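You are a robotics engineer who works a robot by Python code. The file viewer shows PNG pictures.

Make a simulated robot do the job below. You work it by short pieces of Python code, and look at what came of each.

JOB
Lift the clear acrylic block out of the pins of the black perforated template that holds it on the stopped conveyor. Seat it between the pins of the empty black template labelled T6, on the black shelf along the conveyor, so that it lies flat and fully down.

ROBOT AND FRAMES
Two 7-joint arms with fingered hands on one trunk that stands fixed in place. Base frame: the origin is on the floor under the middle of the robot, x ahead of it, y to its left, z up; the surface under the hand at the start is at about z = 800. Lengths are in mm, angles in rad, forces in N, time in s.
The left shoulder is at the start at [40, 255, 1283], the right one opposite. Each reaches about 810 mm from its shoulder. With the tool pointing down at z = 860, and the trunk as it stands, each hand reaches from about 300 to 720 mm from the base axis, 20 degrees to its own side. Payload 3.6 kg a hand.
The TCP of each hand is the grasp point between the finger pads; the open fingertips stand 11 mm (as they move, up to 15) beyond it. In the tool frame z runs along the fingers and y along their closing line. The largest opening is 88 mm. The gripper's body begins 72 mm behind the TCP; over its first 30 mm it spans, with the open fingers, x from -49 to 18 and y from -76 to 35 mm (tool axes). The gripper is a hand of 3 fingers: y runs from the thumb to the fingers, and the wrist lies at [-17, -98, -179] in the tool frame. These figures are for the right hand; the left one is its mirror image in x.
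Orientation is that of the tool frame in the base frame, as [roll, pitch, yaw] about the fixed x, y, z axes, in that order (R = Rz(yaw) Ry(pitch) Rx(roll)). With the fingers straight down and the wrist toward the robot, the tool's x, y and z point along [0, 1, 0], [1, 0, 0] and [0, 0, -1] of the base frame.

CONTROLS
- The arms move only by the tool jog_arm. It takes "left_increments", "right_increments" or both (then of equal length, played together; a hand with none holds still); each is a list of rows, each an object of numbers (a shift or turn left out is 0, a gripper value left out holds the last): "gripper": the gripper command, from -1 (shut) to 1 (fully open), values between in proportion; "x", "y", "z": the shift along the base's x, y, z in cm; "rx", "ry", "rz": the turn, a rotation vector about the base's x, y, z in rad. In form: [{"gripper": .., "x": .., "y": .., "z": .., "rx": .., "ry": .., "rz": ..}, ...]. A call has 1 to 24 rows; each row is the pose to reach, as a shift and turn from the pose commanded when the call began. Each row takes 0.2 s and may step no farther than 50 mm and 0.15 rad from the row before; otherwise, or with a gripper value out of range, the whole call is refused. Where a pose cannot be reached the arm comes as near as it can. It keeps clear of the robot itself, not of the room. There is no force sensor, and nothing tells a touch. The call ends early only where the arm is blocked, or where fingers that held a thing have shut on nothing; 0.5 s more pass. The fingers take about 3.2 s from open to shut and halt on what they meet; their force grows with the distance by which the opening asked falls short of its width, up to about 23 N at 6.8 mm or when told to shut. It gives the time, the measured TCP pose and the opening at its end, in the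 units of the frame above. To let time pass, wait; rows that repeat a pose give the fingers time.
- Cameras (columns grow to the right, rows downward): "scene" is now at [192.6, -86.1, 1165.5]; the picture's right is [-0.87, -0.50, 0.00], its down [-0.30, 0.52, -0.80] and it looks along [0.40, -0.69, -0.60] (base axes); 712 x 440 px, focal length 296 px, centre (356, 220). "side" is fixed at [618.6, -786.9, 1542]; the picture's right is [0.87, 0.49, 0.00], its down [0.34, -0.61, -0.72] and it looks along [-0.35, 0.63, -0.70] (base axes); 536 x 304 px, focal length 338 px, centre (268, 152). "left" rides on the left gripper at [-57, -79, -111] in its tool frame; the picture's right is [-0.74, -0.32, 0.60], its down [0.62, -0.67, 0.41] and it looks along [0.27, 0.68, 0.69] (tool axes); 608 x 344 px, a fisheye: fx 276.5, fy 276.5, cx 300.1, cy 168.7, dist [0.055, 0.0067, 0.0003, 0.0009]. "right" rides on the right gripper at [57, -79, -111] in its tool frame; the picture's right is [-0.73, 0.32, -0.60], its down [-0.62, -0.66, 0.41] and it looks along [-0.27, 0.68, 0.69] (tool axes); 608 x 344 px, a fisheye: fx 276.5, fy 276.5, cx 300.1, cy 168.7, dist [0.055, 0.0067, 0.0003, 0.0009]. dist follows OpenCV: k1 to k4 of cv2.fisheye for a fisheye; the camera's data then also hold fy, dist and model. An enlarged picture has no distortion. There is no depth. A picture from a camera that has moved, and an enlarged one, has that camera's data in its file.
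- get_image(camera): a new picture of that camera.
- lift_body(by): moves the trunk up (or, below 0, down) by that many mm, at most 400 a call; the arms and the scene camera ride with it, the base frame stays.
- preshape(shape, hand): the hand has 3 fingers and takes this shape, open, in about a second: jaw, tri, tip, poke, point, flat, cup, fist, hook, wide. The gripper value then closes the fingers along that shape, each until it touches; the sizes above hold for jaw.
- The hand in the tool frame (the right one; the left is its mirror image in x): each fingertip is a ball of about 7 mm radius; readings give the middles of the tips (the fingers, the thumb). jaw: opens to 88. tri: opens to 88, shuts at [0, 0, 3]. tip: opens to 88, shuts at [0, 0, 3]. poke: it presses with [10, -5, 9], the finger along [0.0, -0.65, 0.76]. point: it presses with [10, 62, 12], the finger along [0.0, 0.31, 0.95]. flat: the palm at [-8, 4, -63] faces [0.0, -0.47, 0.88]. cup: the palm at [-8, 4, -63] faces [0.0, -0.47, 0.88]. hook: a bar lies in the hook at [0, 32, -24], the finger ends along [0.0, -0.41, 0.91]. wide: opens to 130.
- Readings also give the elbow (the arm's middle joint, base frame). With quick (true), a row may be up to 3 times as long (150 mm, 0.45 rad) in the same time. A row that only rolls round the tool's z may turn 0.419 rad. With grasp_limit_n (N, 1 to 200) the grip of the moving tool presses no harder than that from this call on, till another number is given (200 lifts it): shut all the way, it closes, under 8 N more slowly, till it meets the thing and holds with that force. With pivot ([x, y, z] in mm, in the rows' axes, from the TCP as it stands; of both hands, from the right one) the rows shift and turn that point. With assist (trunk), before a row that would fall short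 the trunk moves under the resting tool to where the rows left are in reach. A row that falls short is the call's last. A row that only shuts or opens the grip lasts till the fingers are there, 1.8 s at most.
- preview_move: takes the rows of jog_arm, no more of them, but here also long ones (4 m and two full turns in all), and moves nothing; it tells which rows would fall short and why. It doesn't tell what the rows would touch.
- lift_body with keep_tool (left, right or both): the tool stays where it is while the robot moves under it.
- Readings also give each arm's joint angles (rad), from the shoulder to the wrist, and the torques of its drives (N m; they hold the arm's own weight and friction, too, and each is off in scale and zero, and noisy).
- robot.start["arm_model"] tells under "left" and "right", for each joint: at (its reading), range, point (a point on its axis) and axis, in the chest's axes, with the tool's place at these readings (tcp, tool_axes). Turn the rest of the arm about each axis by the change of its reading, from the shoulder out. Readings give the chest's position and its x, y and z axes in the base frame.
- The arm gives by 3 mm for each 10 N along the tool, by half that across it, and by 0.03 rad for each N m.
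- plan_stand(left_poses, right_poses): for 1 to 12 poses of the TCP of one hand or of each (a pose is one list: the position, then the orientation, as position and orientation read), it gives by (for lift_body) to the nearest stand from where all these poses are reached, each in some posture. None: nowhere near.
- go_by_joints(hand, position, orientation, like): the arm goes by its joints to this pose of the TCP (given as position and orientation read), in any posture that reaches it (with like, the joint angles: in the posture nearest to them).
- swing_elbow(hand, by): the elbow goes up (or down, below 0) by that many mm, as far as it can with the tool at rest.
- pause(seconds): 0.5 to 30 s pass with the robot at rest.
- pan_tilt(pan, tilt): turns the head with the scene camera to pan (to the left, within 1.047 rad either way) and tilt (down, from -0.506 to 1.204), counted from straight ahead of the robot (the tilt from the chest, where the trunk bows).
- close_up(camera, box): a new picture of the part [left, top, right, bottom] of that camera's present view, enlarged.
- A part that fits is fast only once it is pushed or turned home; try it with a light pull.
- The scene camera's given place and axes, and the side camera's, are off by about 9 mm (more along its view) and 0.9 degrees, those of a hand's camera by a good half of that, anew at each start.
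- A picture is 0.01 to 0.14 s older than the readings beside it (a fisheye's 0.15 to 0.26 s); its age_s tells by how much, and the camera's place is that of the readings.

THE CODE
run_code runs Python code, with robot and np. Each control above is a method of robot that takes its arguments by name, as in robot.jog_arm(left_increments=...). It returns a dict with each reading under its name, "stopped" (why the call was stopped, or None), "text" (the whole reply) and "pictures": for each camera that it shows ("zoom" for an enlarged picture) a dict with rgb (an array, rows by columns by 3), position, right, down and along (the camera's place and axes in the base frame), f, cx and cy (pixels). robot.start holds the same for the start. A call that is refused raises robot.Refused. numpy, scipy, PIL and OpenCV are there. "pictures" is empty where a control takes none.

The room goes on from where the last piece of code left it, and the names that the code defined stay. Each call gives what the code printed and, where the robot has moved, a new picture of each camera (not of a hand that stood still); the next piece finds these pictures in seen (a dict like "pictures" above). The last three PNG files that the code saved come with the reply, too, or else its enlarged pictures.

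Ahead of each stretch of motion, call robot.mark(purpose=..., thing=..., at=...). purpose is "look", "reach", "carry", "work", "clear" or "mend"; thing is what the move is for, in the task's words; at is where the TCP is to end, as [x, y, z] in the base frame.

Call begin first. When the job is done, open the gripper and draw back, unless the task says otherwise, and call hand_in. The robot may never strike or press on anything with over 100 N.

Request:
begin()

```text
The code runs in /workdir/runs/start0.
clock: 0.0
left_position: [481.1, -68.8, 1216.8]
left_orientation: [-3.139, -0.002, 1.571]
left_gripper_width: 87.9
left_shape: jaw
left_fingertips: [[-10.0, 51.5, 3.0], [10.1, 50.8, 2.7], [-0.3, -51.2, 1.5]]
left_joint angles: [1.433, -0.129, -0.981, 1.541, 0.593, -2.016, 1.161]
left_joint torques: [13.14, -1.62, 4.75, 1.61, -0.49, 0.38, 0.23]
left_elbow: [344.5, 191.5, 1242.8]
right_position: [390.5, -426.1, 1110.2]
right_orientation: [-3.14, -0.001, 1.57]
right_gripper_width: 87.8
right_shape: jaw
right_fingertips: [[10.3, 50.4, 2.7], [-10.2, 51.1, 3.3], [-0.4, -51.1, 1.0]]
right_joint angles: [-0.129, 1.189, 0.452, 2.25, 1.11, -1.428, 0.478]
right_joint torques: [3.98, 10.57, 4.77, 0.51, -0.16, 0.48, 0.06]
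right_elbow: [47.4, -548.2, 1176.2]
trunk travel left (down, up): [-426.0, 332.0]
chest position: [22.6, -2.0, 1283.6]
chest axes: [[0.9986, 0.0001, -0.0531], [0.0, 1.0, 0.0016], [0.0531, -0.0016, 0.9986]]
head pan, tilt: [-1.051, 0.646]
at 0 s; pictures: scene, right, left, side
```

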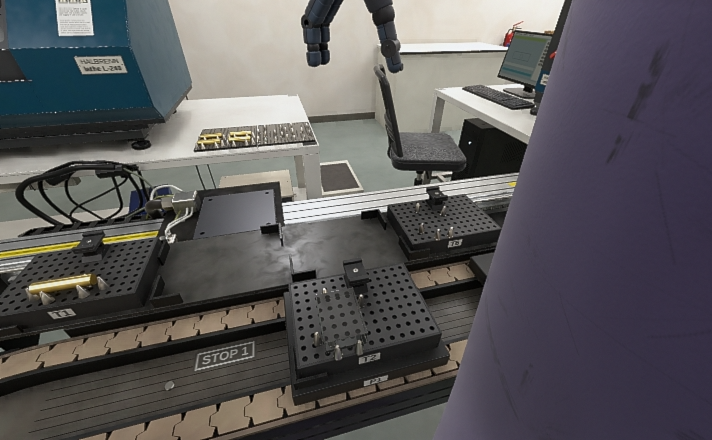

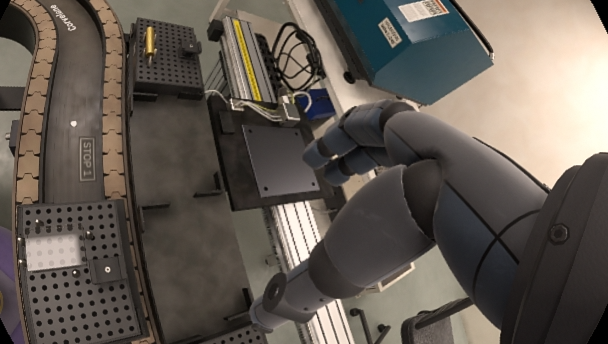

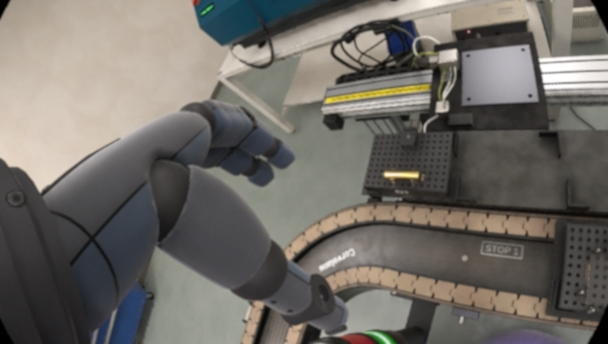

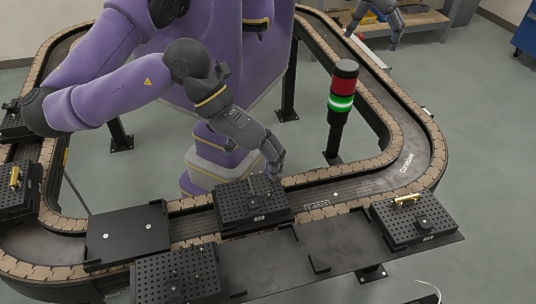

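```python
from PIL import Image
import json
print(robot.start.keys())
for k,v in robot.start['pictures'].items():
    print(k,{a:b for a,b in v.items() if a!='rgb'})
print(robot.start['arm_model'])
Z={}
def cu(name,cam,box):
    r=robot.close_up(camera=cam,box=box)
    p=r['pictures']['zoom']
    Z[name]=p
    Image.fromarray(p['rgb']).save(name+'.png')
    print(name,p['rgb'].shape,{a:b for a,b in p.items() if a!='rgb'})
    return p
cu('s_T2','scene',[280,250,450,400])
cu('s_T6','scene',[380,175,510,265])
cu('d_T2','side',[205,160,305,240])
```

```text
dict_keys(['stopped', 'text', 'clock', 'left_position', 'left_orientation', 'left_gripper_width', 'left_shape', 'left_fingertips', 'left_joint angles', 'left_joint torques', 'left_elbow', 'right_position', 'right_orientation', 'right_gripper_width', 'right_shape', 'right_fingertips', 'right_joint angles', 'right_joint torques', 'right_elbow', 'trunk travel left (down, up)', 'chest position', 'chest axes', 'head pan, tilt', 'pictures', 'arm_model'])
scene {'position': array([ 192.6,  -86.1, 1165.5]), 'right': array([-0.8674, -0.4976,  0.0014]), 'down': array([-0.3014,  0.5232, -0.7972]), 'along': array([ 0.3959, -0.6919, -0.6038]), 'f': 296.5, 'cx': 356.0, 'cy': 220.0, 'age_s': 0.04}
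right {'position': array([ 311.8, -368.9, 1220.9]), 'right': array([ 0.3193, -0.7341,  0.5993]), 'down': array([-0.6648, -0.6242, -0.4104]), 'along': array([ 0.6753, -0.2674, -0.6873]), 'f': 276.5, 'cx': 300.1, 'cy': 168.7, 'fy': 276.5, 'dist': array([0.055 , 0.0067, 0.0003, 0.0009]), 'model': 'fisheye', 'age_s': 0.244}
left {'position': array([ 402.3, -126.6, 1328.3]), 'right': array([-0.3184, -0.7349, -0.5989]), 'down': array([-0.6658,  0.623 , -0.4105]), 'along': array([ 0.6747,  0.2681, -0.6877]), 'f': 276.5, 'cx': 300.1, 'cy': 168.7, 'fy': 276.5, 'dist': array([0.055 , 0.0067, 0.0003, 0.0009]), 'model': 'fisheye', 'age_s': 0.212}
side {'position': array([ 618.6, -786.9, 1542. ]), 'right': array([0.8734, 0.487 , 0.    ]), 'down': array([ 0.3398, -0.6094, -0.7163]), 'along': array([-0.3488,  0.6257, -0.6977]), 'f': 337.8, 'cx': 268.0, 'cy': 152.0, 'age_s': 0.042}
{'left': {'at': [1.43292, -0.12881, -0.9807, 1.5413, 0.59306, -2.01586, 1.16012], 'range': [[-1.15192, 2.96706], [-0.40143, 2.56563], [-2.56563, 2.56563], [0.03491, 2.51327], [-2.86234, 2.86234], [-2.00713, 2.00713], [-3.00197, 3.00197]], 'point': [[16.8, 188.6, 0.4], [16.8, 256.6, 0.3], [108.8, 244.6, -12.2], [322.5, 192.5, -24.8], [351.0, 113.3, 22.7], [350.6, -48.6, 132.9], [386.1, -48.7, 90.8]], 'axis': [[-0.0001, -1.0, 0.0016], [0.1349, 0.0016, 0.9909], [-0.9826, 0.1287, 0.1336], [-0.1829, -0.5531, -0.8128], [0.0017, 0.8266, -0.5629], [-0.7012, -0.4003, -0.59], [-0.6442, 0.0013, 0.7648]], 'slides': [False, False, False, False, False, False, False], 'tcp': [458.0, -65.7, -40.5], 'tool_axes': [[-0.0002, 1.0, -0.0018], [0.9985, 0.0002, 0.0542], [0.0542, -0.0018, -0.9985]]}, 'right': {'at': [-0.12985, 1.18927, 0.45239, 2.2499, 1.11003, -1.42698, 0.4777], 'range': [[-1.15192, 2.96706], [-0.40143, 2.56563], [-2.56563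, 2.56563], [0.03491, 2.51327], [-2.86234, 2.86234], [-2.00713, 2.00713], [-3.00197, 3.00197]], 'point': [[16.7, -184.6, 1.0], [16.7, -252.6, 1.1], [12.3, -339.5, -33.3], [29.5, -547.1, -105.2], [116.1, -529.0, -66.3], [265.7, -439.5, 22.9], [301.2, -439.6, -19.2]], 'axis': [[-0.0001, -1.0, 0.0016], [-0.9919, 0.0003, 0.1271], [-0.0474, -0.9287, -0.3678], [-0.3275, -0.3334, 0.8841], [0.7641, 0.4569, 0.4554], [0.3522, -0.8869, 0.299], [0.6444, -0.002, -0.7647]], 'slides': [False, False, False, False, False, False, False], 'tcp': [373.1, -423.2, -150.5], 'tool_axes': [[-0.0007, 1.0, -0.0031], [0.9985, 0.0008, 0.0544], [0.0544, -0.0031, -0.9985]]}}
s_T2 (440, 712, 3) {'position': array([ 192.6,  -86.1, 1165.5]), 'right': array([-0.8674, -0.4976,  0.0014]), 'down': array([-0.3014,  0.5232, -0.7972]), 'along': array([ 0.3959, -0.6919, -0.6038]), 'f': 869.7, 'cx': 329.6, 'cy': -88.0, 'age_s': 0.04}
s_T6 (440, 712, 3) {'position': array([ 192.6,  -86.1, 1165.5]), 'right': array([-0.8674, -0.4976,  0.0014]), 'down': array([-0.3014,  0.5232, -0.7972]), 'along': array([ 0.3959, -0.6919, -0.6038]), 'f': 1449.6, 'cx': -79.1, 'cy': 220.0, 'age_s': 0.04}
d_T2 (304, 536, 3) {'position': array([ 618.6, -786.9, 1542. ]), 'right': array([0.8734, 0.487 , 0.    ]), 'down': array([ 0.3398, -0.6094, -0.7163]), 'along': array([-0.3488,  0.6257, -0.6977]), 'f': 1283.5, 'cx': 317.4, 'cy': -30.4, 'age_s': 0.042}
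at 0 s; pictures: s_T2.png, s_T6.png, d_T2.png
```

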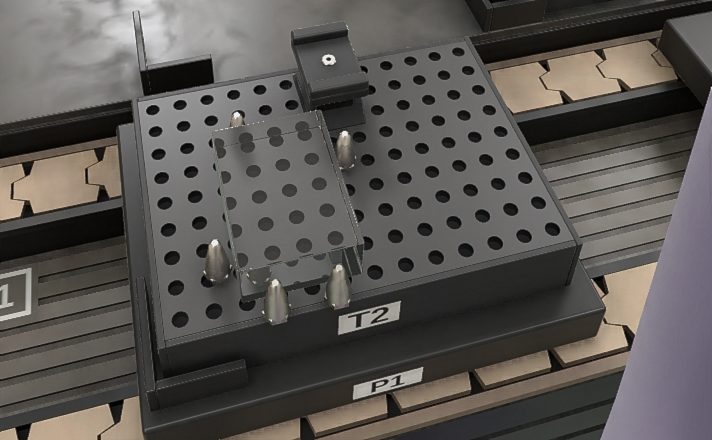

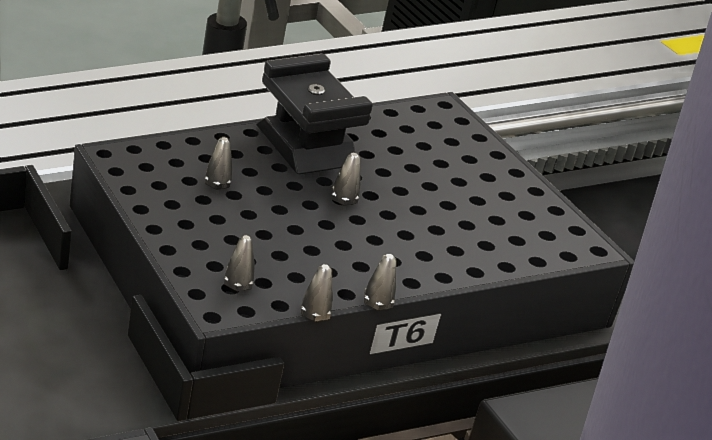

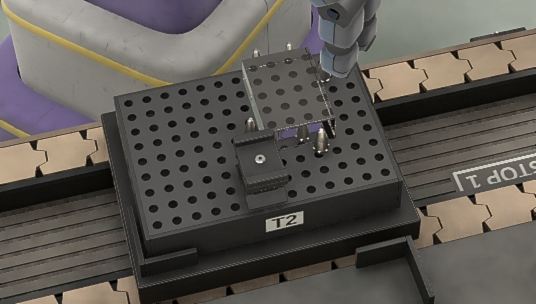

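```python
cu('s_blk','scene',[295,280,385,366])
cu('r_T2','right',[0,190,160,344])
cu('d_T6','side',[120,235,235,304])
```

```text
s_blk (440, 712, 3) {'position': array([ 192.6,  -86.1, 1165.5]), 'right': array([-0.8674, -0.4976,  0.0014]), 'down': array([-0.3014,  0.5232, -0.7972]), 'along': array([ 0.3959, -0.6919, -0.6038]), 'f': 1517.0, 'cx': 437.9, 'cy': -307.0, 'age_s': 0.04}
r_T2 (608, 608, 3) {'position': array([ 311.8, -368.9, 1220.9]), 'right': array([ 0.3193, -0.7341,  0.5993]), 'down': array([-0.6648, -0.6242, -0.4104]), 'along': array([ 0.6753, -0.2674, -0.6873]), 'f': 294.9, 'cx': 632.3, 'cy': -24.7, 'age_s': 0.244}
d_T6 (304, 536, 3) {'position': array([ 618.6, -786.9, 1542. ]), 'right': array([0.8734, 0.487 , 0.    ]), 'down': array([ 0.3398, -0.6094, -0.7163]), 'along': array([-0.3488,  0.6257, -0.6977]), 'f': 1488.1, 'cx': 666.7, 'cy': -365.7, 'age_s': 0.042}
at 0 s; pictures: s_blk.png, r_T2.png, d_T6.png
```

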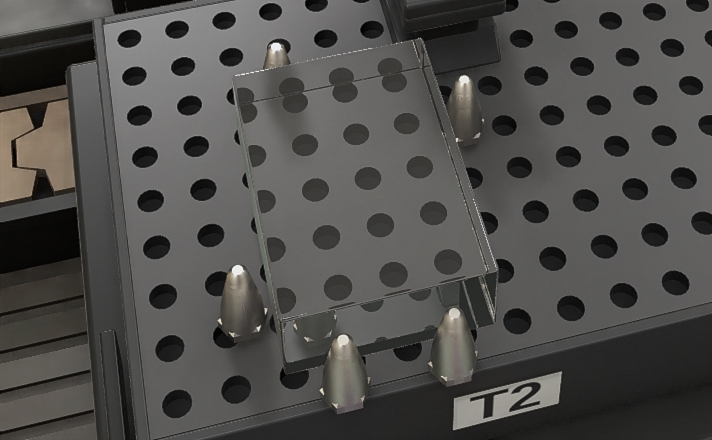

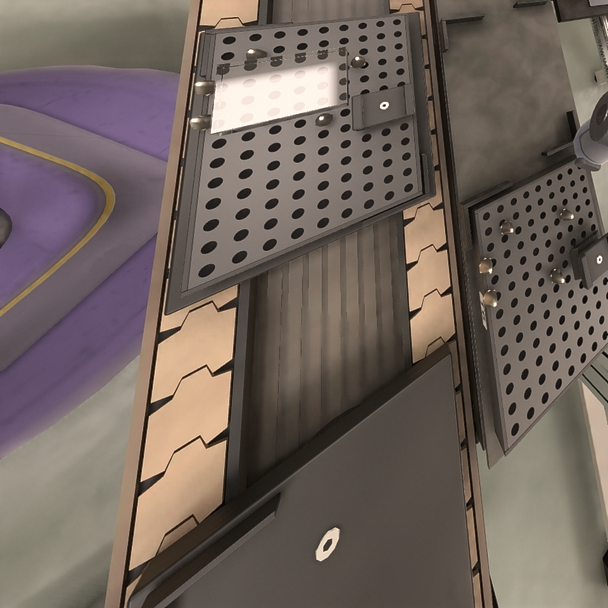

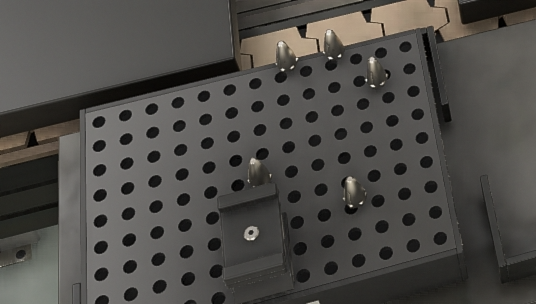

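```python
cu('r_blk','right',[10,210,110,290])
cu('l_T2','left',[540,210,608,330])
cu('d_blk','side',[235,163,290,205])
```

```text
r_blk (608, 608, 3) {'position': array([ 311.8, -368.9, 1220.9]), 'right': array([ 0.3193, -0.7341,  0.5993]), 'down': array([-0.6648, -0.6242, -0.4104]), 'along': array([ 0.6753, -0.2674, -0.6873]), 'f': 714.7, 'cx': 1178.1, 'cy': -4.5, 'age_s': 0.244}
l_T2 (608, 608, 3) {'position': array([ 402.3, -126.6, 1328.3]), 'right': array([-0.3184, -0.7349, -0.5989]), 'down': array([-0.6658,  0.623 , -0.4105]), 'along': array([ 0.6747,  0.2681, -0.6877]), 'f': 311.2, 'cx': -59.5, 'cy': -59.5, 'age_s': 0.212}
d_blk (304, 536, 3) {'position': array([ 618.6, -786.9, 1542. ]), 'right': array([0.8734, 0.487 , 0.    ]), 'down': array([ 0.3398, -0.6094, -0.7163]), 'along': array([-0.3488,  0.6257, -0.6977]), 'f': 2444.8, 'cx': 307.8, 'cy': -79.6, 'age_s': 0.042}
at 0 s; pictures: r_blk.png, l_T2.png, d_blk.png
```

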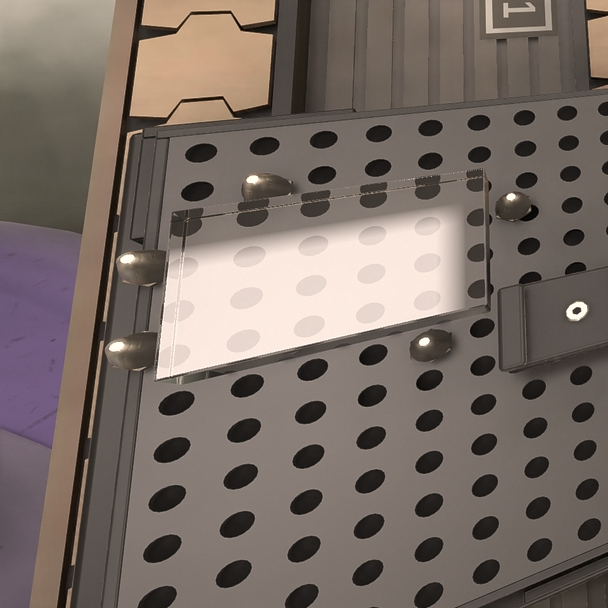

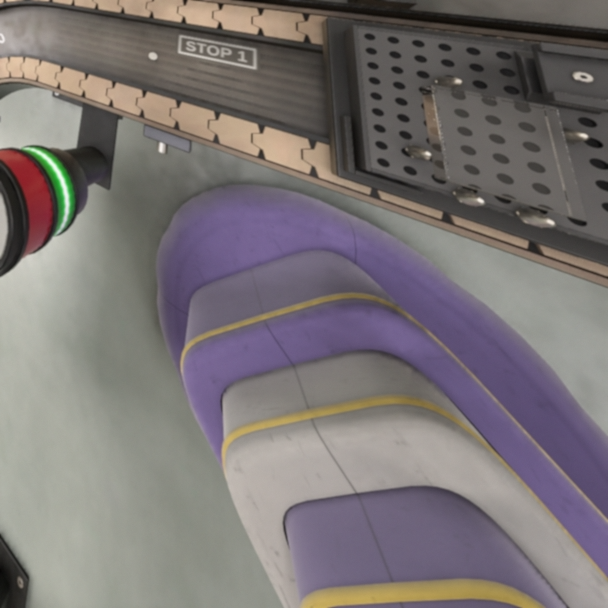

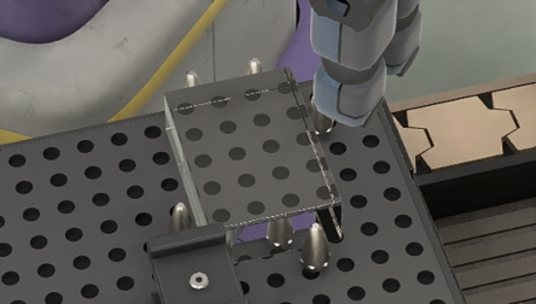

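```python
np.set_printoptions(precision=2,suppress=True,linewidth=160)
def ray(p,u,v):
    d=p['right']*(u-p['cx'])/p['f']+p['down']*(v-p['cy'])/p['f']+p['along']
    return np.array(p['position'],float),d/np.linalg.norm(d)
def tri(obs):
    A=np.zeros((3,3));b=np.zeros(3);rs=[]
    for n,u,v in obs:
        o,d=ray(Z[n],u,v);M=np.eye(3)-np.outer(d,d);A+=M;b+=M@o;rs.append((o,M))
    X=np.linalg.solve(A,b)
    return X,np.array([np.linalg.norm(M@(X-o)) for o,M in rs])
def onz(n,u,v,z):
    o,d=ray(Z[n],u,v);return o+d*(z-o[2])/d[2]
P={'A':[('s_blk',276,46),('r_blk',512,199),('d_blk',315,226)],
'B':[('s_blk',464,78),('r_blk',423,346),('d_blk',180,206)],
'C':[('s_blk',237,269),('r_blk',250,180)],
'D':[('s_blk',343,339),('r_blk',127,261),('d_blk',254,62)],
'E':[('s_blk',455,312),('r_blk',117,350),('d_blk',191,74)],
'b_farleft':[('s_blk',233,76),('r_blk',484,171),('d_blk',339,203)],
'b_farright':[('s_blk',422,39),('r_blk',489,311),('d_blk',207,230)],
'b_nearleft':[('s_blk',279,320),('r_blk',172,211),('d_blk',289,68)],
'b_nearright':[('s_blk',497,268),('r_blk',155,380),('d_blk',165,94)],
'6A':[('s_T6',223,139),('d_T6',349,180)],
'6B':[('s_T6',354,155),('d_T6',253,160)],
'6C':[('s_T6',246,238),('d_T6',372,60)],
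'6D':[('s_T6',325,267),('d_T6',329,32)],
'6E':[('s_T6',389,256),('d_T6',281,44)],
}
for k,o in P.items():
    print(k,*tri(o))
```

```text
A [ 358.87 -300.3   847.75] [6.07 5.51 7.91]
B [ 310.8  -316.24  846.61] [5.51 4.91 7.38]
C [ 334.48 -240.64  838.41] [1.13 1.13]
D [ 298.68 -239.7   845.33] [5.77 4.76 8.08]
E [ 280.57 -257.81  845.23] [5.37 4.91 7.69]
b_farleft [ 362.05 -286.43  848.27] [6.57 5.55 8.59]
b_farright [ 326.42 -322.3   847.86] [6.45 6.04 8.11]
b_nearleft [ 313.01 -236.    846.64] [6.11 4.99 8.76]
b_nearright [ 277.65 -271.65  845.98] [4.92 4.97 7.8 ]
6A [ 323.54 -567.8   841.47] [4.57 4.57]
6B [ 275.24 -583.1   841.29] [4.06 4.06]
6C [ 293.49 -510.14  841.62] [4.35 4.35]
6D [ 263.52 -508.22  841.53] [4.2 4.2]
6E [ 245.7  -526.22  841.26] [4.02 4.02]
at 0 s; pictures: none, as the robot has not moved
```

```python
import cv2
from scipy.optimize import least_squares
from scipy.spatial.transform import Rotation as Rot
from scipy import ndimage as ndi
def applyH(H,pts):
    pts=np.asarray(pts,float);q=np.c_[pts,np.ones(len(pts))]@H.T;return q[:,:2]/q[:,2:]
def find_holes(name,H,rr=0.235,iters=3,draw=True,maxrms=0.012):
    g=cv2.cvtColor(Z[name]['rgb'],cv2.COLOR_RGB2GRAY).astype(float)
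    h,w=g.shape
    ang=np.linspace(0,2*np.pi,40,endpoint=False);rs=np.linspace(0.08,0.42,69)
    for it in range(iters):
        out=[]
        for i in range(13):
            for j in range(9):
                c=np.array([i,j],float);ok=True
                for k in range(2):
                    pts=(c[None,None]+rs[None,:,None]*np.stack([np.cos(ang),np.sin(ang)],1)[:,None,:]).reshape(-1,2)
                    uv=applyH(H,pts)
                    if uv[:,0].min()<0 or uv[:,1].min()<0 or uv[:,0].max()>w-1 or uv[:,1].max()>h-1: ok=False;break
                    val=ndi.map_coordinates(g,[uv[:,1],uv[:,0]],order=1).reshape(len(ang),len(rs))
                    gr=ndi.gaussian_filter1d(val,2.5,axis=1,order=1)
                    idx=gr.argmax(1);r=rs[idx]
                    e=c+r[:,None]*np.stack([np.cos(ang),np.sin(ang)],1)
                    keep=np.ones(len(e),bool)
                    for _ in range(3):
                        A=np.c_[2*e[keep],np.ones(keep.sum())];s=np.linalg.lstsq(A,(e[keep]**2).sum(1),rcond=None)[0]
                        cc=s[:2];R=np.sqrt(max(s[2]+cc@cc,0));res=np.linalg.norm(e-cc,axis=1)-R
                        keep=np.abs(res)<max(2.5*np.median(np.abs(res))*1.48,0.012)
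                    c=cc
                    if np.linalg.norm(c-[i,j])>0.2: ok=False;break
                if not ok: continue
                rms=np.sqrt(np.mean(res[keep]**2))
                inside=np.median(val[:,:10]);outs=np.median(val[:,-12:])
                if keep.sum()>=34 and rms<maxrms and abs(R-rr)<0.05 and inside<0.62*outs:
                    out.append([i,j,*applyH(H,[c])[0],R,rms])
        out=np.array(out)
        if len(out)<6: print(name,'few',len(out));return out,H
        H2,m=cv2.findHomography(out[:,:2],out[:,2:4],cv2.RANSAC,1.2)
        out=out[m.ravel()>0]
        H,_=cv2.findHomography(out[:,:2],out[:,2:4],0)
    err=np.linalg.norm(applyH(H,out[:,:2])-out[:,2:4],axis=1)
    print(name,len(out),'holes, rms px %.3f'%np.sqrt((err**2).mean()),'R %.3f'%out[:,4].mean())
    return out,H
def H4(l):
    l=np.array(l,float);return cv2.findHomography(l[:,:2],l[:,2:],0)[0]
HO={}
HO['s_T2','T2']=find_holes('s_T2',H4([[0,0,180,319],[0,8,152,110],[12,8,458,51],[12,0,552,230]]),maxrms=0.02)
HO['s_T6','T6']=find_holes('s_T6',H4([[0,0,212,317],[0,8,104,154],[12,8,445,104],[12,0,598,251]]),maxrms=0.02)
HO['d_T6','T6']=find_holes('d_T6',H4([[0,0,405,46],[0,8,440,238],[12,7,102,301],[12,0,99,122]]),maxrms=0.02)
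HO['d_T2','T2']=find_holes('d_T2',H4([[0,3,355,99],[0,8,376,176],[12,8,157,225],[12,0,128,104]]),maxrms=0.02)
cu('r_T2b','right',[15,195,150,344])
cu('r_T6','right',[150,310,290,344])
im=Image.fromarray(Z['r_T2']['rgb']).resize((1216,1216),Image.BICUBIC);im.save('big.png')
```

```text
s_T2 72 holes, rms px 0.052 R 0.240
s_T6 94 holes, rms px 0.073 R 0.239
d_T6 98 holes, rms px 0.067 R 0.240
d_T2 75 holes, rms px 0.067 R 0.235
r_T2b (608, 608, 3) {'position': array([ 311.8, -368.9, 1220.9]), 'right': array([ 0.32, -0.73,  0.6 ]), 'down': array([-0.66, -0.62, -0.41]), 'along': array([ 0.68, -0.27, -0.69]), 'f': 524.2, 'cx': 918.8, 'cy': -6.0, 'age_s': 0.244}
r_T6 (608, 608, 3) {'position': array([ 311.8, -368.9, 1220.9]), 'right': array([ 0.32, -0.73,  0.6 ]), 'down': array([-0.66, -0.62, -0.41]), 'along': array([ 0.68, -0.27, -0.69]), 'f': 957.0, 'cx': 645.4, 'cy': -336.9, 'age_s': 0.244}
at 0 s; pictures: r_T2b.png, r_T6.png, big.png
```

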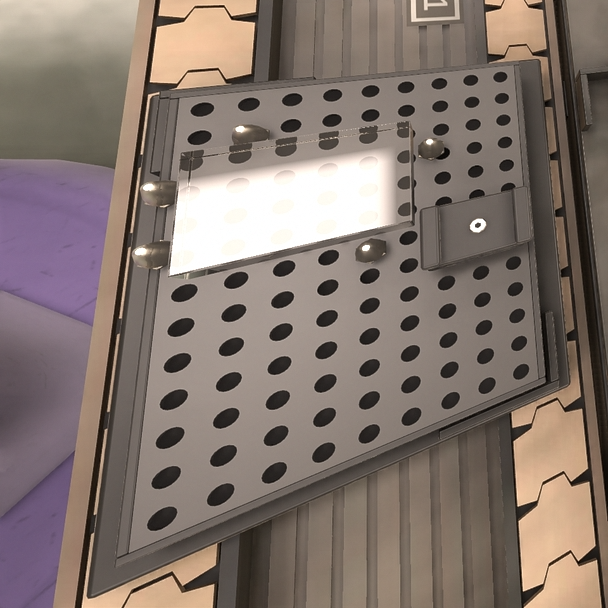

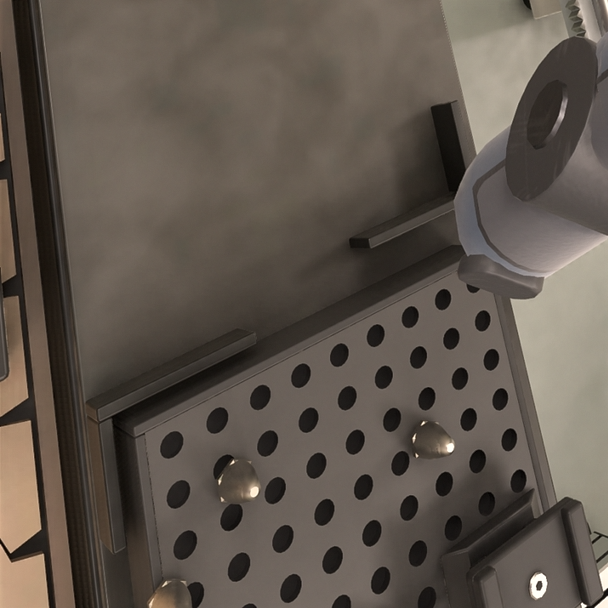

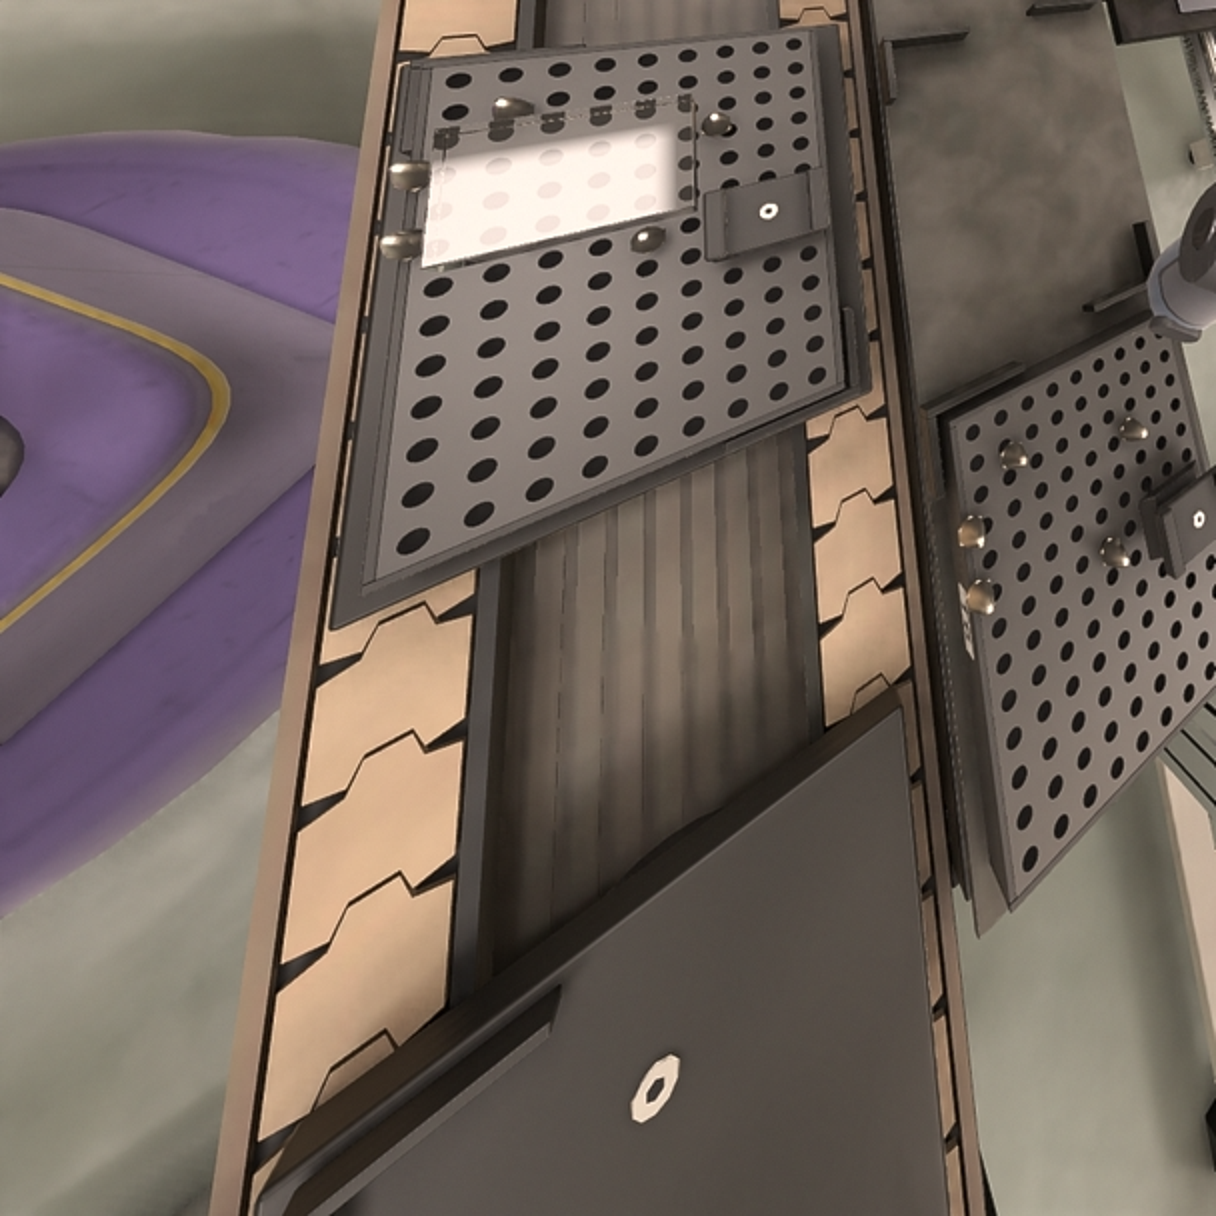

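```python
HO['r_T2b','T2']=find_holes('r_T2b',H4([[0,0,202,109],[0,8,500,77],[12,8,521,371],[12,0,162,518]]),maxrms=0.02)
HO['r_T2','T6']=find_holes('r_T2',H4([[0,0,486,216],[0,7,570,171],[12,0,515,429],[12,2,545,398],[6,0,498,313.5],[12,1,530.5,413]]),maxrms=0.025)
HO['r_T6','T6']=find_holes('r_T6',H4([[0,0,171,445],[0,7,442,299],[2,0,185,545],[5,8,518,480]]),maxrms=0.02)
HO['l_T2','T2']=find_holes('l_T2',H4([[0,0,383,161],[0,8,370,38],[3,8,441,48],[2,0,438,180]]),maxrms=0.03)
cams={'s':0,'d':1,'r':2,'l':3}
def camR(p):
    R=np.stack([p['right'],p['down'],p['along']],1);U,_,V=np.linalg.svd(R);return U@V
def Tpts(t,loc):
    # t: x,y,z,yaw of i axis ; loc in mm (i,j,up)
    return np.asarray(loc,float)@Rot.from_euler('z',t[3]).as_matrix().T+t[:3]
def campose(p,c):
    R=camR(p);return p['position']+R@c[:3],R@Rot.from_rotvec(c[3:6]).as_matrix()
def proj(p,c,X):
    o,R=campose(p,c);q=(np.atleast_2d(X)-o)@R
    return np.c_[q[:,0]/q[:,2]*p['f']+p['cx']-0.5,q[:,1]/q[:,2]*p['f']+p['cy']-0.5]
def unpack(x): return {'T2':x[0:4],'T6':x[4:8]},x[8],x[9:].reshape(4,6)
def resid(x,verbose=False):
    T,pitch,C=unpack(x);r=[]
    for (n,t),(o,H) in HO.items():
        if len(o)<6: continue
        X=Tpts(T[t],np.c_[o[:,:2]*pitch,np.zeros(len(o))])
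        e=proj(Z[n],C[cams[n[0]]],X)-o[:,2:4]
        if verbose: print(n,t,np.sqrt((e**2).sum(1).mean()).round(3))
        r.append(e.ravel()/0.3)
    for k,i in cams.items():
        s=1 if k in 'sd' else 0.55
        r.append(C[i,:3]/(np.array([4.5,4.5,7])*s));r.append(C[i,3:]/(0.009*s))
    return np.concatenate(r)
x0=np.r_[330,-215,825,-2.356,295,-485,820,-2.356,14,np.zeros(24)]
s=least_squares(resid,x0,x_scale='jac');resid(s.x,True)
T,pitch,C=unpack(s.x);np.set_printoptions(precision=4);print(T,pitch);print(C)
print(np.sqrt(np.diag(np.linalg.inv(s.jac.T@s.jac)))[:9])
```

```text
r_T2b 81 holes, rms px 0.042 R 0.245
r_T2 94 holes, rms px 0.079 R 0.238
r_T6 43 holes, rms px 0.036 R 0.246
l_T2 28 holes, rms px 0.082 R 0.227
s_T2 T2 0.877
s_T6 T6 0.547
d_T6 T6 0.674
d_T2 T2 0.662
r_T2b T2 2.098
r_T2 T6 0.703
r_T6 T6 1.152
l_T2 T2 0.447
{'T2': array([ 329.6917, -220.2397,  824.8075,   -2.3485]), 'T6': array([ 298.8163, -493.066 ,  820.6967,   -2.344 ])} 13.551916673839125
[[  2.6263  -1.2754   6.5086   0.0036   0.0025  -0.0215]
 [ -2.3643 -20.8975 -14.4313  -0.0246   0.0065  -0.0182]
 [ -1.4413   2.2991   1.9275  -0.0071  -0.011   -0.002 ]
 [  1.185   -1.6159  11.2751  -0.013    0.0218   0.0034]]
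[1.9483 1.795  3.8255 0.0028 2.004  2.3192 3.8505 0.0028 0.1002]
at 0 s; pictures: none, as the robot has not moved
```

```python
def unpack(x): return {'T2':x[0:4],'T6':x[4:8]},x[8:10],x[10:].reshape(4,6)
x0=np.r_[330,-215,825,-2.356,295,-485,820,-2.356,14,14,np.zeros(24)]
s=least_squares(resid,x0,x_scale='jac');resid(s.x,True)
T,pitch,C=unpack(s.x);np.set_printoptions(precision=4);print(T,pitch);print(C)
print(np.sqrt(np.diag(np.linalg.inv(s.jac.T@s.jac)))[:10])
```

```text
s_T2 T2 0.053
s_T6 T6 0.075
d_T6 T6 0.068
d_T2 T2 0.07
r_T2b T2 0.057
r_T2 T6 0.13
r_T6 T6 0.087
l_T2 T2 0.09
{'T2': array([ 332.1807, -217.9356,  832.6888,   -2.3545]), 'T6': array([ 301.3751, -487.7662,  828.6929,   -2.3546])} [13.2841 13.6108]
[[ 0.8955 -0.3378  5.4269  0.0153 -0.0006 -0.011 ]
 [ 3.0563 -1.1211 -9.5332  0.0017  0.0072 -0.0038]
 [-1.4493 -1.3583 -3.2086 -0.001  -0.0037  0.0039]
 [ 2.1522  0.0835  0.0842 -0.0001  0.002   0.0014]]
[1.9499 1.8031 3.7727 0.0028 1.9989 2.2919 3.7969 0.0028 0.0982 0.1006]
at 0 s; pictures: none, as the robot has not moved
```

```python
np.set_printoptions(precision=2)
def rayc(n,u,v):
    p=Z[n];o,R=campose(p,C[cams[n[0]]])
    d=R@np.array([(u+0.5-p['cx'])/p['f'],(v+0.5-p['cy'])/p['f'],1]);return o,d/np.linalg.norm(d)
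def tric(obs):
    A=np.zeros((3,3));b=np.zeros(3);rs=[]
    for n,u,v in obs:
        o,d=rayc(n,u,v);M=np.eye(3)-np.outer(d,d);A+=M;b+=M@o;rs.append((o,M))
    X=np.linalg.solve(A,b)
    return X,np.array([np.linalg.norm(M@(X-o)) for o,M in rs])
def toloc(t,X): return (np.asarray(X)-t[:3])@Rot.from_euler('z',t[3]).as_matrix()
P['screw']=[('s_T2',328.5,59.5),('r_T2b',478,225.5),('d_T2',260,159)]
for k,o in P.items():
    X,e=tric(o);print(k,X,toloc(T['T6' if k[0]=='6' else 'T2'],X),e)
cu('s_6a','scene',[408,195,458,245])
cu('s_2n','scene',[305,325,375,365])
cu('s_2f','scene',[305,280,375,320])
```

```text
A [ 360.85 -299.41  853.73] [37.47 77.82 21.04] [0.22 0.63 0.43]
B [ 313.18 -315.19  853.75] [82.3  55.2  21.06] [0.48 0.99 0.53]
C [ 330.61 -241.33  854.51] [17.68 15.4  21.82] [0.24 0.24]
D [ 301.17 -239.74  853.32] [37.34 -6.57 20.63] [0.25 0.54 0.34]
E [ 283.34 -257.64  853.64] [62.6  -6.56 20.95] [0.15 0.66 0.53]
b_farleft [ 364.   -285.66  854.19] [25.51 70.34 21.5 ] [0.62 0.4  0.31]
b_farright [ 328.64 -321.19  854.5 ] [75.63 70.38 21.81] [1.07 1.5  0.83]
b_nearleft [ 315.29 -236.01  854.18] [24.72  0.8  21.49] [0.34 0.37 0.47]
b_nearright [ 280.48 -271.26  854.35] [74.26  1.02 21.66] [0.19 0.32 0.28]
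6A [ 330.47 -569.15  849.5 ] [37.11 78.06 20.81] [0.22 0.22]
6B [ 282.57 -584.19  849.73] [81.57 54.75 21.04] [0.11 0.11]
6C [ 300.26 -511.32  849.38] [17.46 15.84 20.69] [0.14 0.14]
6D [ 270.51 -509.25  849.51] [37.   -6.69 20.82] [0.18 0.18]
6E [ 252.96 -527.17  849.49] [62.09 -6.48 20.79] [0.22 0.22]
screw [ 339.46 -345.05  859.66] [84.9  94.89 26.97] [0.08 0.22 0.28]
s_6a (440, 712, 3) {'position': array([ 192.6,  -86.1, 1165.5]), 'right': array([-0.87, -0.5 ,  0.  ]), 'down': array([-0.3 ,  0.52, -0.8 ]), 'along': array([ 0.4 , -0.69, -0.6 ]), 'f': 2609.2, 'cx': -321.6, 'cy': 220.0, 'age_s': 0.04}
s_2n (440, 712, 3) {'position': array([ 192.6,  -86.1, 1165.5]), 'right': array([-0.87, -0.5 ,  0.  ]), 'down': array([-0.3 ,  0.52, -0.8 ]), 'along': array([ 0.4 , -0.69, -0.6 ]), 'f': 3015.8, 'cx': 518.7, 'cy': -1051.4, 'age_s': 0.04}
s_2f (440, 712, 3) {'position': array([ 192.6,  -86.1, 1165.5]), 'right': array([-0.87, -0.5 ,  0.  ]), 'down': array([-0.3 ,  0.52, -0.8 ]), 'along': array([ 0.4 , -0.69, -0.6 ]), 'f': 3015.8, 'cx': 518.7, 'cy': -593.7, 'age_s': 0.04}
at 0 s; pictures: s_6a.png, s_2n.png, s_2f.png
```

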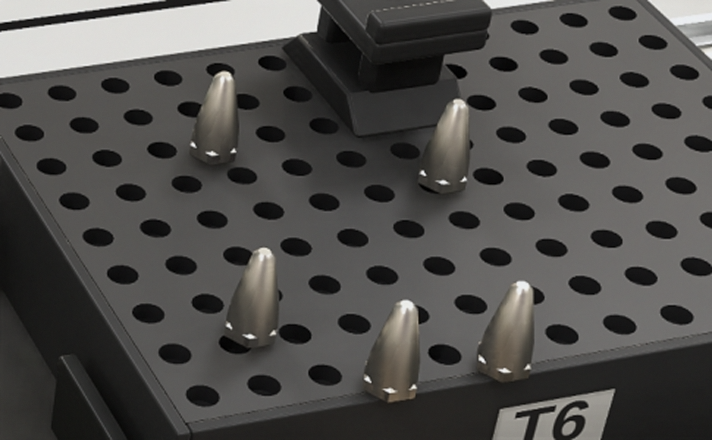

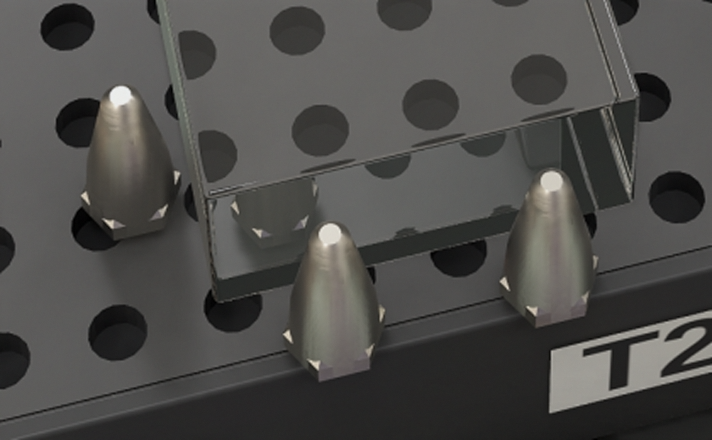

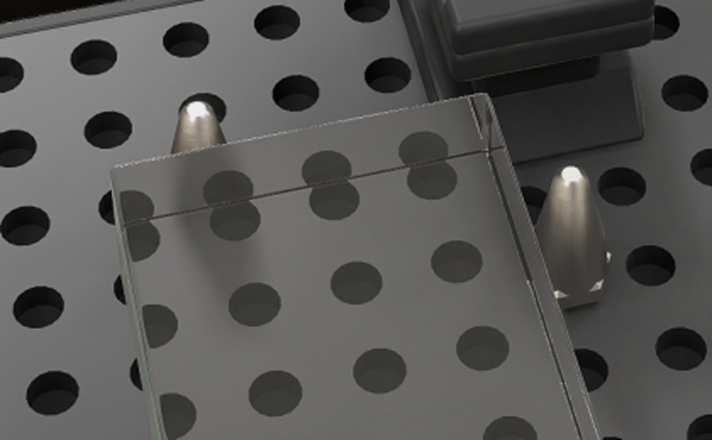

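```python
def onplane(n,u,v,t,h):
    o,d=rayc(n,u,v);return toloc(t,o+d*(t[2]+h-o[2])/d[2])
print(onplane('s_2n',217,301,T['T2'],0),onplane('s_2n',633,203,T['T2'],0))
for h in (21,22,23):
    print(h,[onplane(n,u,v,T['T2'],h)[:2] for n,u,v in [('s_2n',205,196),('s_2n',639,94),('s_2f',111,168),('s_2f',489,93)]])
cu('s_hand','scene',[290,0,420,80])
cu('d_hand','side',[230,115,310,185])
cu('r_hand','right',[235,100,435,344])
```

```text
[24.91  0.92  0.  ] [74.55  0.59 -0.  ]
21 [array([24.67,  1.25]), array([74.76,  1.28]), array([24.82, 70.92]), array([74.98, 70.91])]
22 [array([24.62,  0.64]), array([74.55,  0.67]), array([24.76, 70.08]), array([74.76, 70.07])]
23 [array([24.56,  0.03]), array([74.33,  0.06]), array([24.7 , 69.24]), array([74.54, 69.23])]
s_hand (440, 712, 3) {'position': array([ 192.6,  -86.1, 1165.5]), 'right': array([-0.87, -0.5 ,  0.  ]), 'down': array([-0.3 ,  0.52, -0.8 ]), 'along': array([ 0.4 , -0.69, -0.6 ]), 'f': 1623.9, 'cx': 361.5, 'cy': 1204.9, 'age_s': 0.04}
d_hand (304, 536, 3) {'position': array([ 618.6, -786.9, 1542. ]), 'right': array([0.87, 0.49, 0.  ]), 'down': array([ 0.34, -0.61, -0.72]), 'along': array([-0.35,  0.63, -0.7 ]), 'f': 1466.9, 'cx': 259.3, 'cy': 160.7, 'age_s': 0.042}
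r_hand (608, 608, 3) {'position': array([ 311.8, -368.9, 1220.9]), 'right': array([ 0.32, -0.73,  0.6 ]), 'down': array([-0.66, -0.62, -0.41]), 'along': array([ 0.68, -0.27, -0.69]), 'f': 582.5, 'cx': 209.3, 'cy': 157.8, 'age_s': 0.244}
at 0 s; pictures: s_hand.png, d_hand.png, r_hand.png
```

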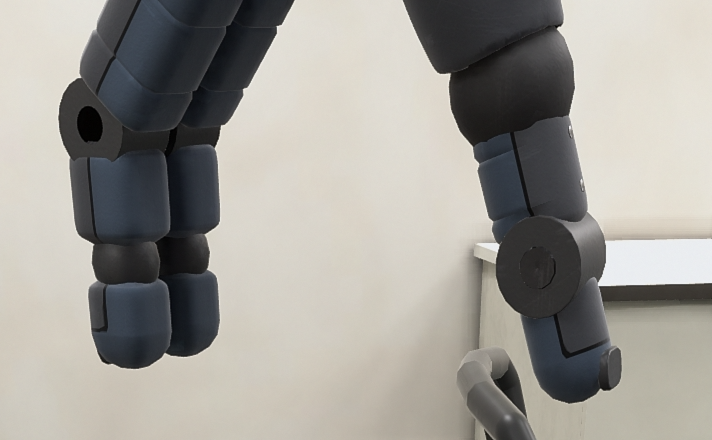

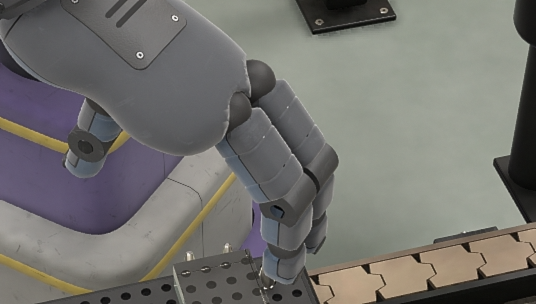

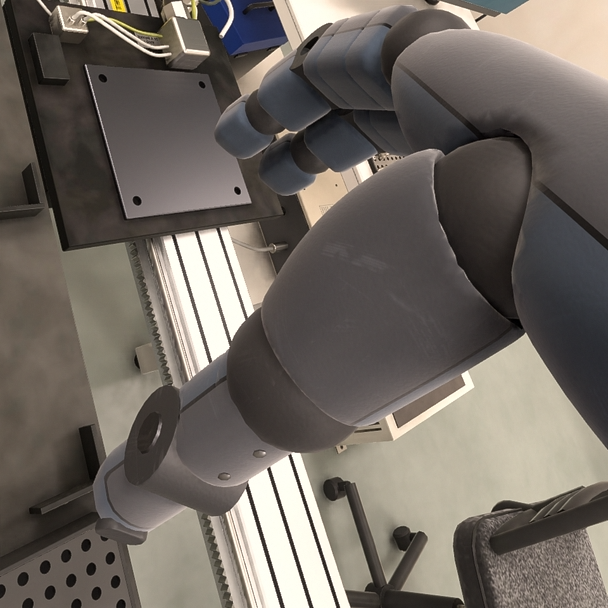

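```python
from PIL import ImageDraw
def pose(r,h='right'):
    return np.array(r[h+'_position'],float),Rot.from_euler('xyz',r[h+'_orientation']).as_matrix()
st=robot.start
p0,R0=pose(st)
tips=np.array([[10,51,3],[-10,51,3],[-0.3,-51.4,1.2]])@R0.T+p0
def overlay_balls(n,X,r=7,c=None,save=None):
    p=Z[n];c=C[cams[n[0]]] if c is None else c
    im=Image.fromarray(p['rgb']).copy();d=ImageDraw.Draw(im);o,R=campose(p,c)
    for x in X:
        v=(x-o)/np.linalg.norm(x-o);a=np.cross(v,[0.1,0.2,1]);a/=np.linalg.norm(a);b=np.cross(v,a)
        t=np.linspace(0,2*np.pi,50);uv=proj(p,c,x+r*(np.cos(t)[:,None]*a+np.sin(t)[:,None]*b))
        d.line([tuple(q) for q in uv],fill=(255,0,0));print(n,proj(p,c,x),'mm/px',((x-o)@R)[2]/p['f'])
    im.save(save or 'o_'+n+'.png')
for n in ['s_hand','d_hand','r_hand']: overlay_balls(n,tips)
```

```text
s_hand [[134.14 320.11]] mm/px 0.22154647945328262
s_hand [[186.46 309.25]] mm/px 0.23016428254227028
s_hand [[577.9  346.91]] mm/px 0.19994563310138558
d_hand [[303.13 226.92]] mm/px 0.41367444235346046
d_hand [[280.11 258.3 ]] mm/px 0.4050956379239157
d_hand [[ 82.62 154.01]] mm/px 0.43230907498949644
r_hand [[240.88 128.71]] mm/px 0.3117358607004807
r_hand [[285.89 168.29]] mm/px 0.3208485353245705
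r_hand [[137.31 489.  ]] mm/px 0.19567727300032278
at 0 s; pictures: o_s_hand.png, o_d_hand.png, o_r_hand.png
```

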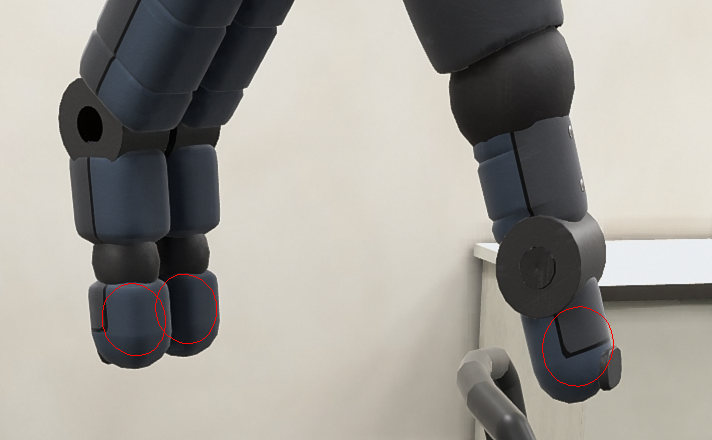

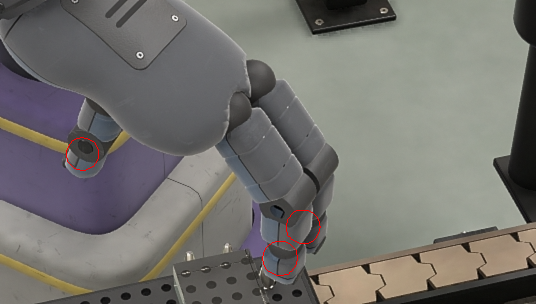

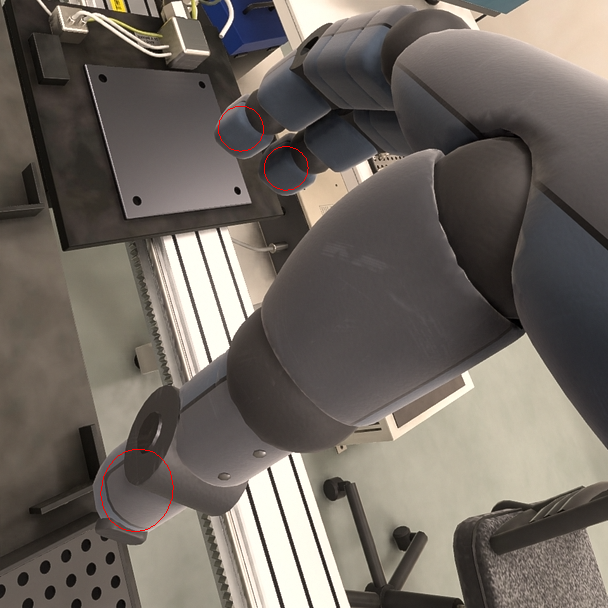

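```python
def Rtool(t):
    ex=np.array([np.cos(t[3]),np.sin(t[3]),0]);y=-ex;z=np.array([0,0,-1.]);return np.stack([np.cross(y,z),y,z],1)
def row(p,R,pc,Rc,g=None):
    d=(np.asarray(p)-pc)/10;rv=Rot.from_matrix(R@Rc.T).as_rotvec()
    r=dict(x=float(d[0]),y=float(d[1]),z=float(d[2]),rx=float(rv[0]),ry=float(rv[1]),rz=float(rv[2]))
    if g is not None:r['gripper']=float(g)
    return r
Rg=Rtool(T['T2']);print(Rg,Rot.from_matrix(Rg).as_euler('xyz'))
way=[Tpts(T['T2'],[49.7,39,70]),Tpts(T['T2'],[49.7,39,20]),Tpts(T['T2'],[49.7,39,80]),Tpts(T['T6'],[49.7,39,80]),Tpts(T['T6'],[49.7,39,20]),Tpts(T['T6'],[49.7,39,150])]
print(np.array(way))
r=robot.preview_move(right_increments=[row(w,Rg,p0,R0) for w in way]);print(r['text'])
```

```text
[[-0.71  0.71  0.  ]
 [ 0.71  0.71  0.  ]
 [ 0.   -0.   -1.  ]] [3.14 0.   2.36]
[[ 324.72 -280.67  902.69]
 [ 324.72 -280.67  852.69]
 [ 324.72 -280.67  912.69]
 [ 293.91 -550.5   908.69]
 [ 293.91 -550.5   848.69]
 [ 293.91 -550.5   978.69]]
every row is in reach
right fingertips at the last pose, as now bent (base frame): [[321.0, -507.0, 977.0], [335.0, -521.0, 977.0], [256.0, -586.0, 979.0]]
at 0 s; pictures: scene, side
```

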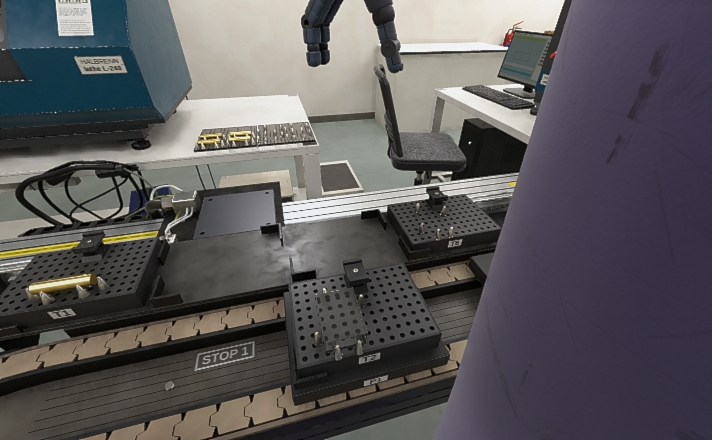

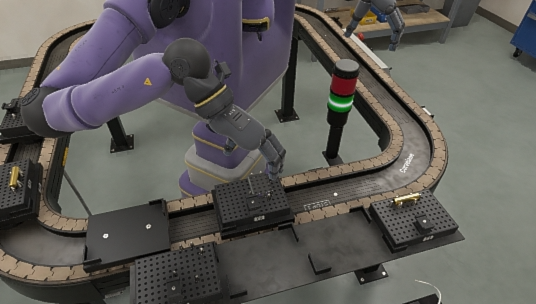

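```python
from scipy.spatial.transform import Slerp
def ss(s): s=np.clip(s,0,1);return s*s*(3-2*s)
def gval(w): return -1+2*w/88
cmd={'p':p0.copy(),'R':R0.copy()}
LOG=[]
def go(path,**kw):
    rows=[row(p,R,cmd['p'],cmd['R'],g) for p,R,g in path]
    r=robot.jog_arm(right_increments=rows,**kw)
    cmd['p']=np.array(path[-1][0],float);cmd['R']=path[-1][1]
    LOG.append(r);print(r['stopped']);print('\n'.join(l for l in r['text'].split('\n') if not l.startswith('left')));print('cmd',cmd['p'])
    return r
def slerp(Ra,Rb,s): return Rot.from_rotvec(Rot.from_matrix(Rb@Ra.T).as_rotvec()*s).as_matrix()@Ra
tgt=Tpts(T['T2'],[49.7,39,60])
N=12;path=[]
for k in range(1,N+1):
    s=k/N;a=ss(s/0.88);b=ss(s)
    p=np.r_[p0[:2]+(tgt[:2]-p0[:2])*a,p0[2]+(tgt[2]-p0[2])*b]
    path.append((p,slerp(R0,Rg,a),1+(gval(68)-1)*a))
robot.mark(purpose='reach',thing='clear acrylic block',at=[float(v) for v in Tpts(T['T2'],[49.7,39,20])])
r1=go(path)
```

```text
None
clock: 3.4
right_position: [322.3, -281.2, 893.4]
right_orientation: [-3.14, 0.001, 2.36]
right_gripper_width: 67.7
right_shape: jaw
right_fingertips: [[10.0, 40.7, 4.1], [-9.8, 41.0, 4.0], [0.4, -41.7, 1.8]]
right_joint angles: [-0.244, 0.927, -0.161, 2.203, 0.935, -0.948, -0.257]
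right_joint torques: [2.35, 6.97, 3.93, 2.95, 0.06, 0.37, 0.08]
right_elbow: [11.5, -498.3, 1091.1]
right joints allow a turn about the tool's z of: [1.745, -4.014]
trunk travel left (down, up): [-426.0, 332.0]
chest position: [22.4, -1.7, 1283.6]
chest axes: [[0.9986, 0.0001, -0.0529], [0.0, 1.0, 0.0013], [0.0529, -0.0013, 0.9986]]
head pan, tilt: [-1.051, 0.646]
cmd [ 324.72 -280.67  892.69]
at 3 s; pictures: scene, right, side
```

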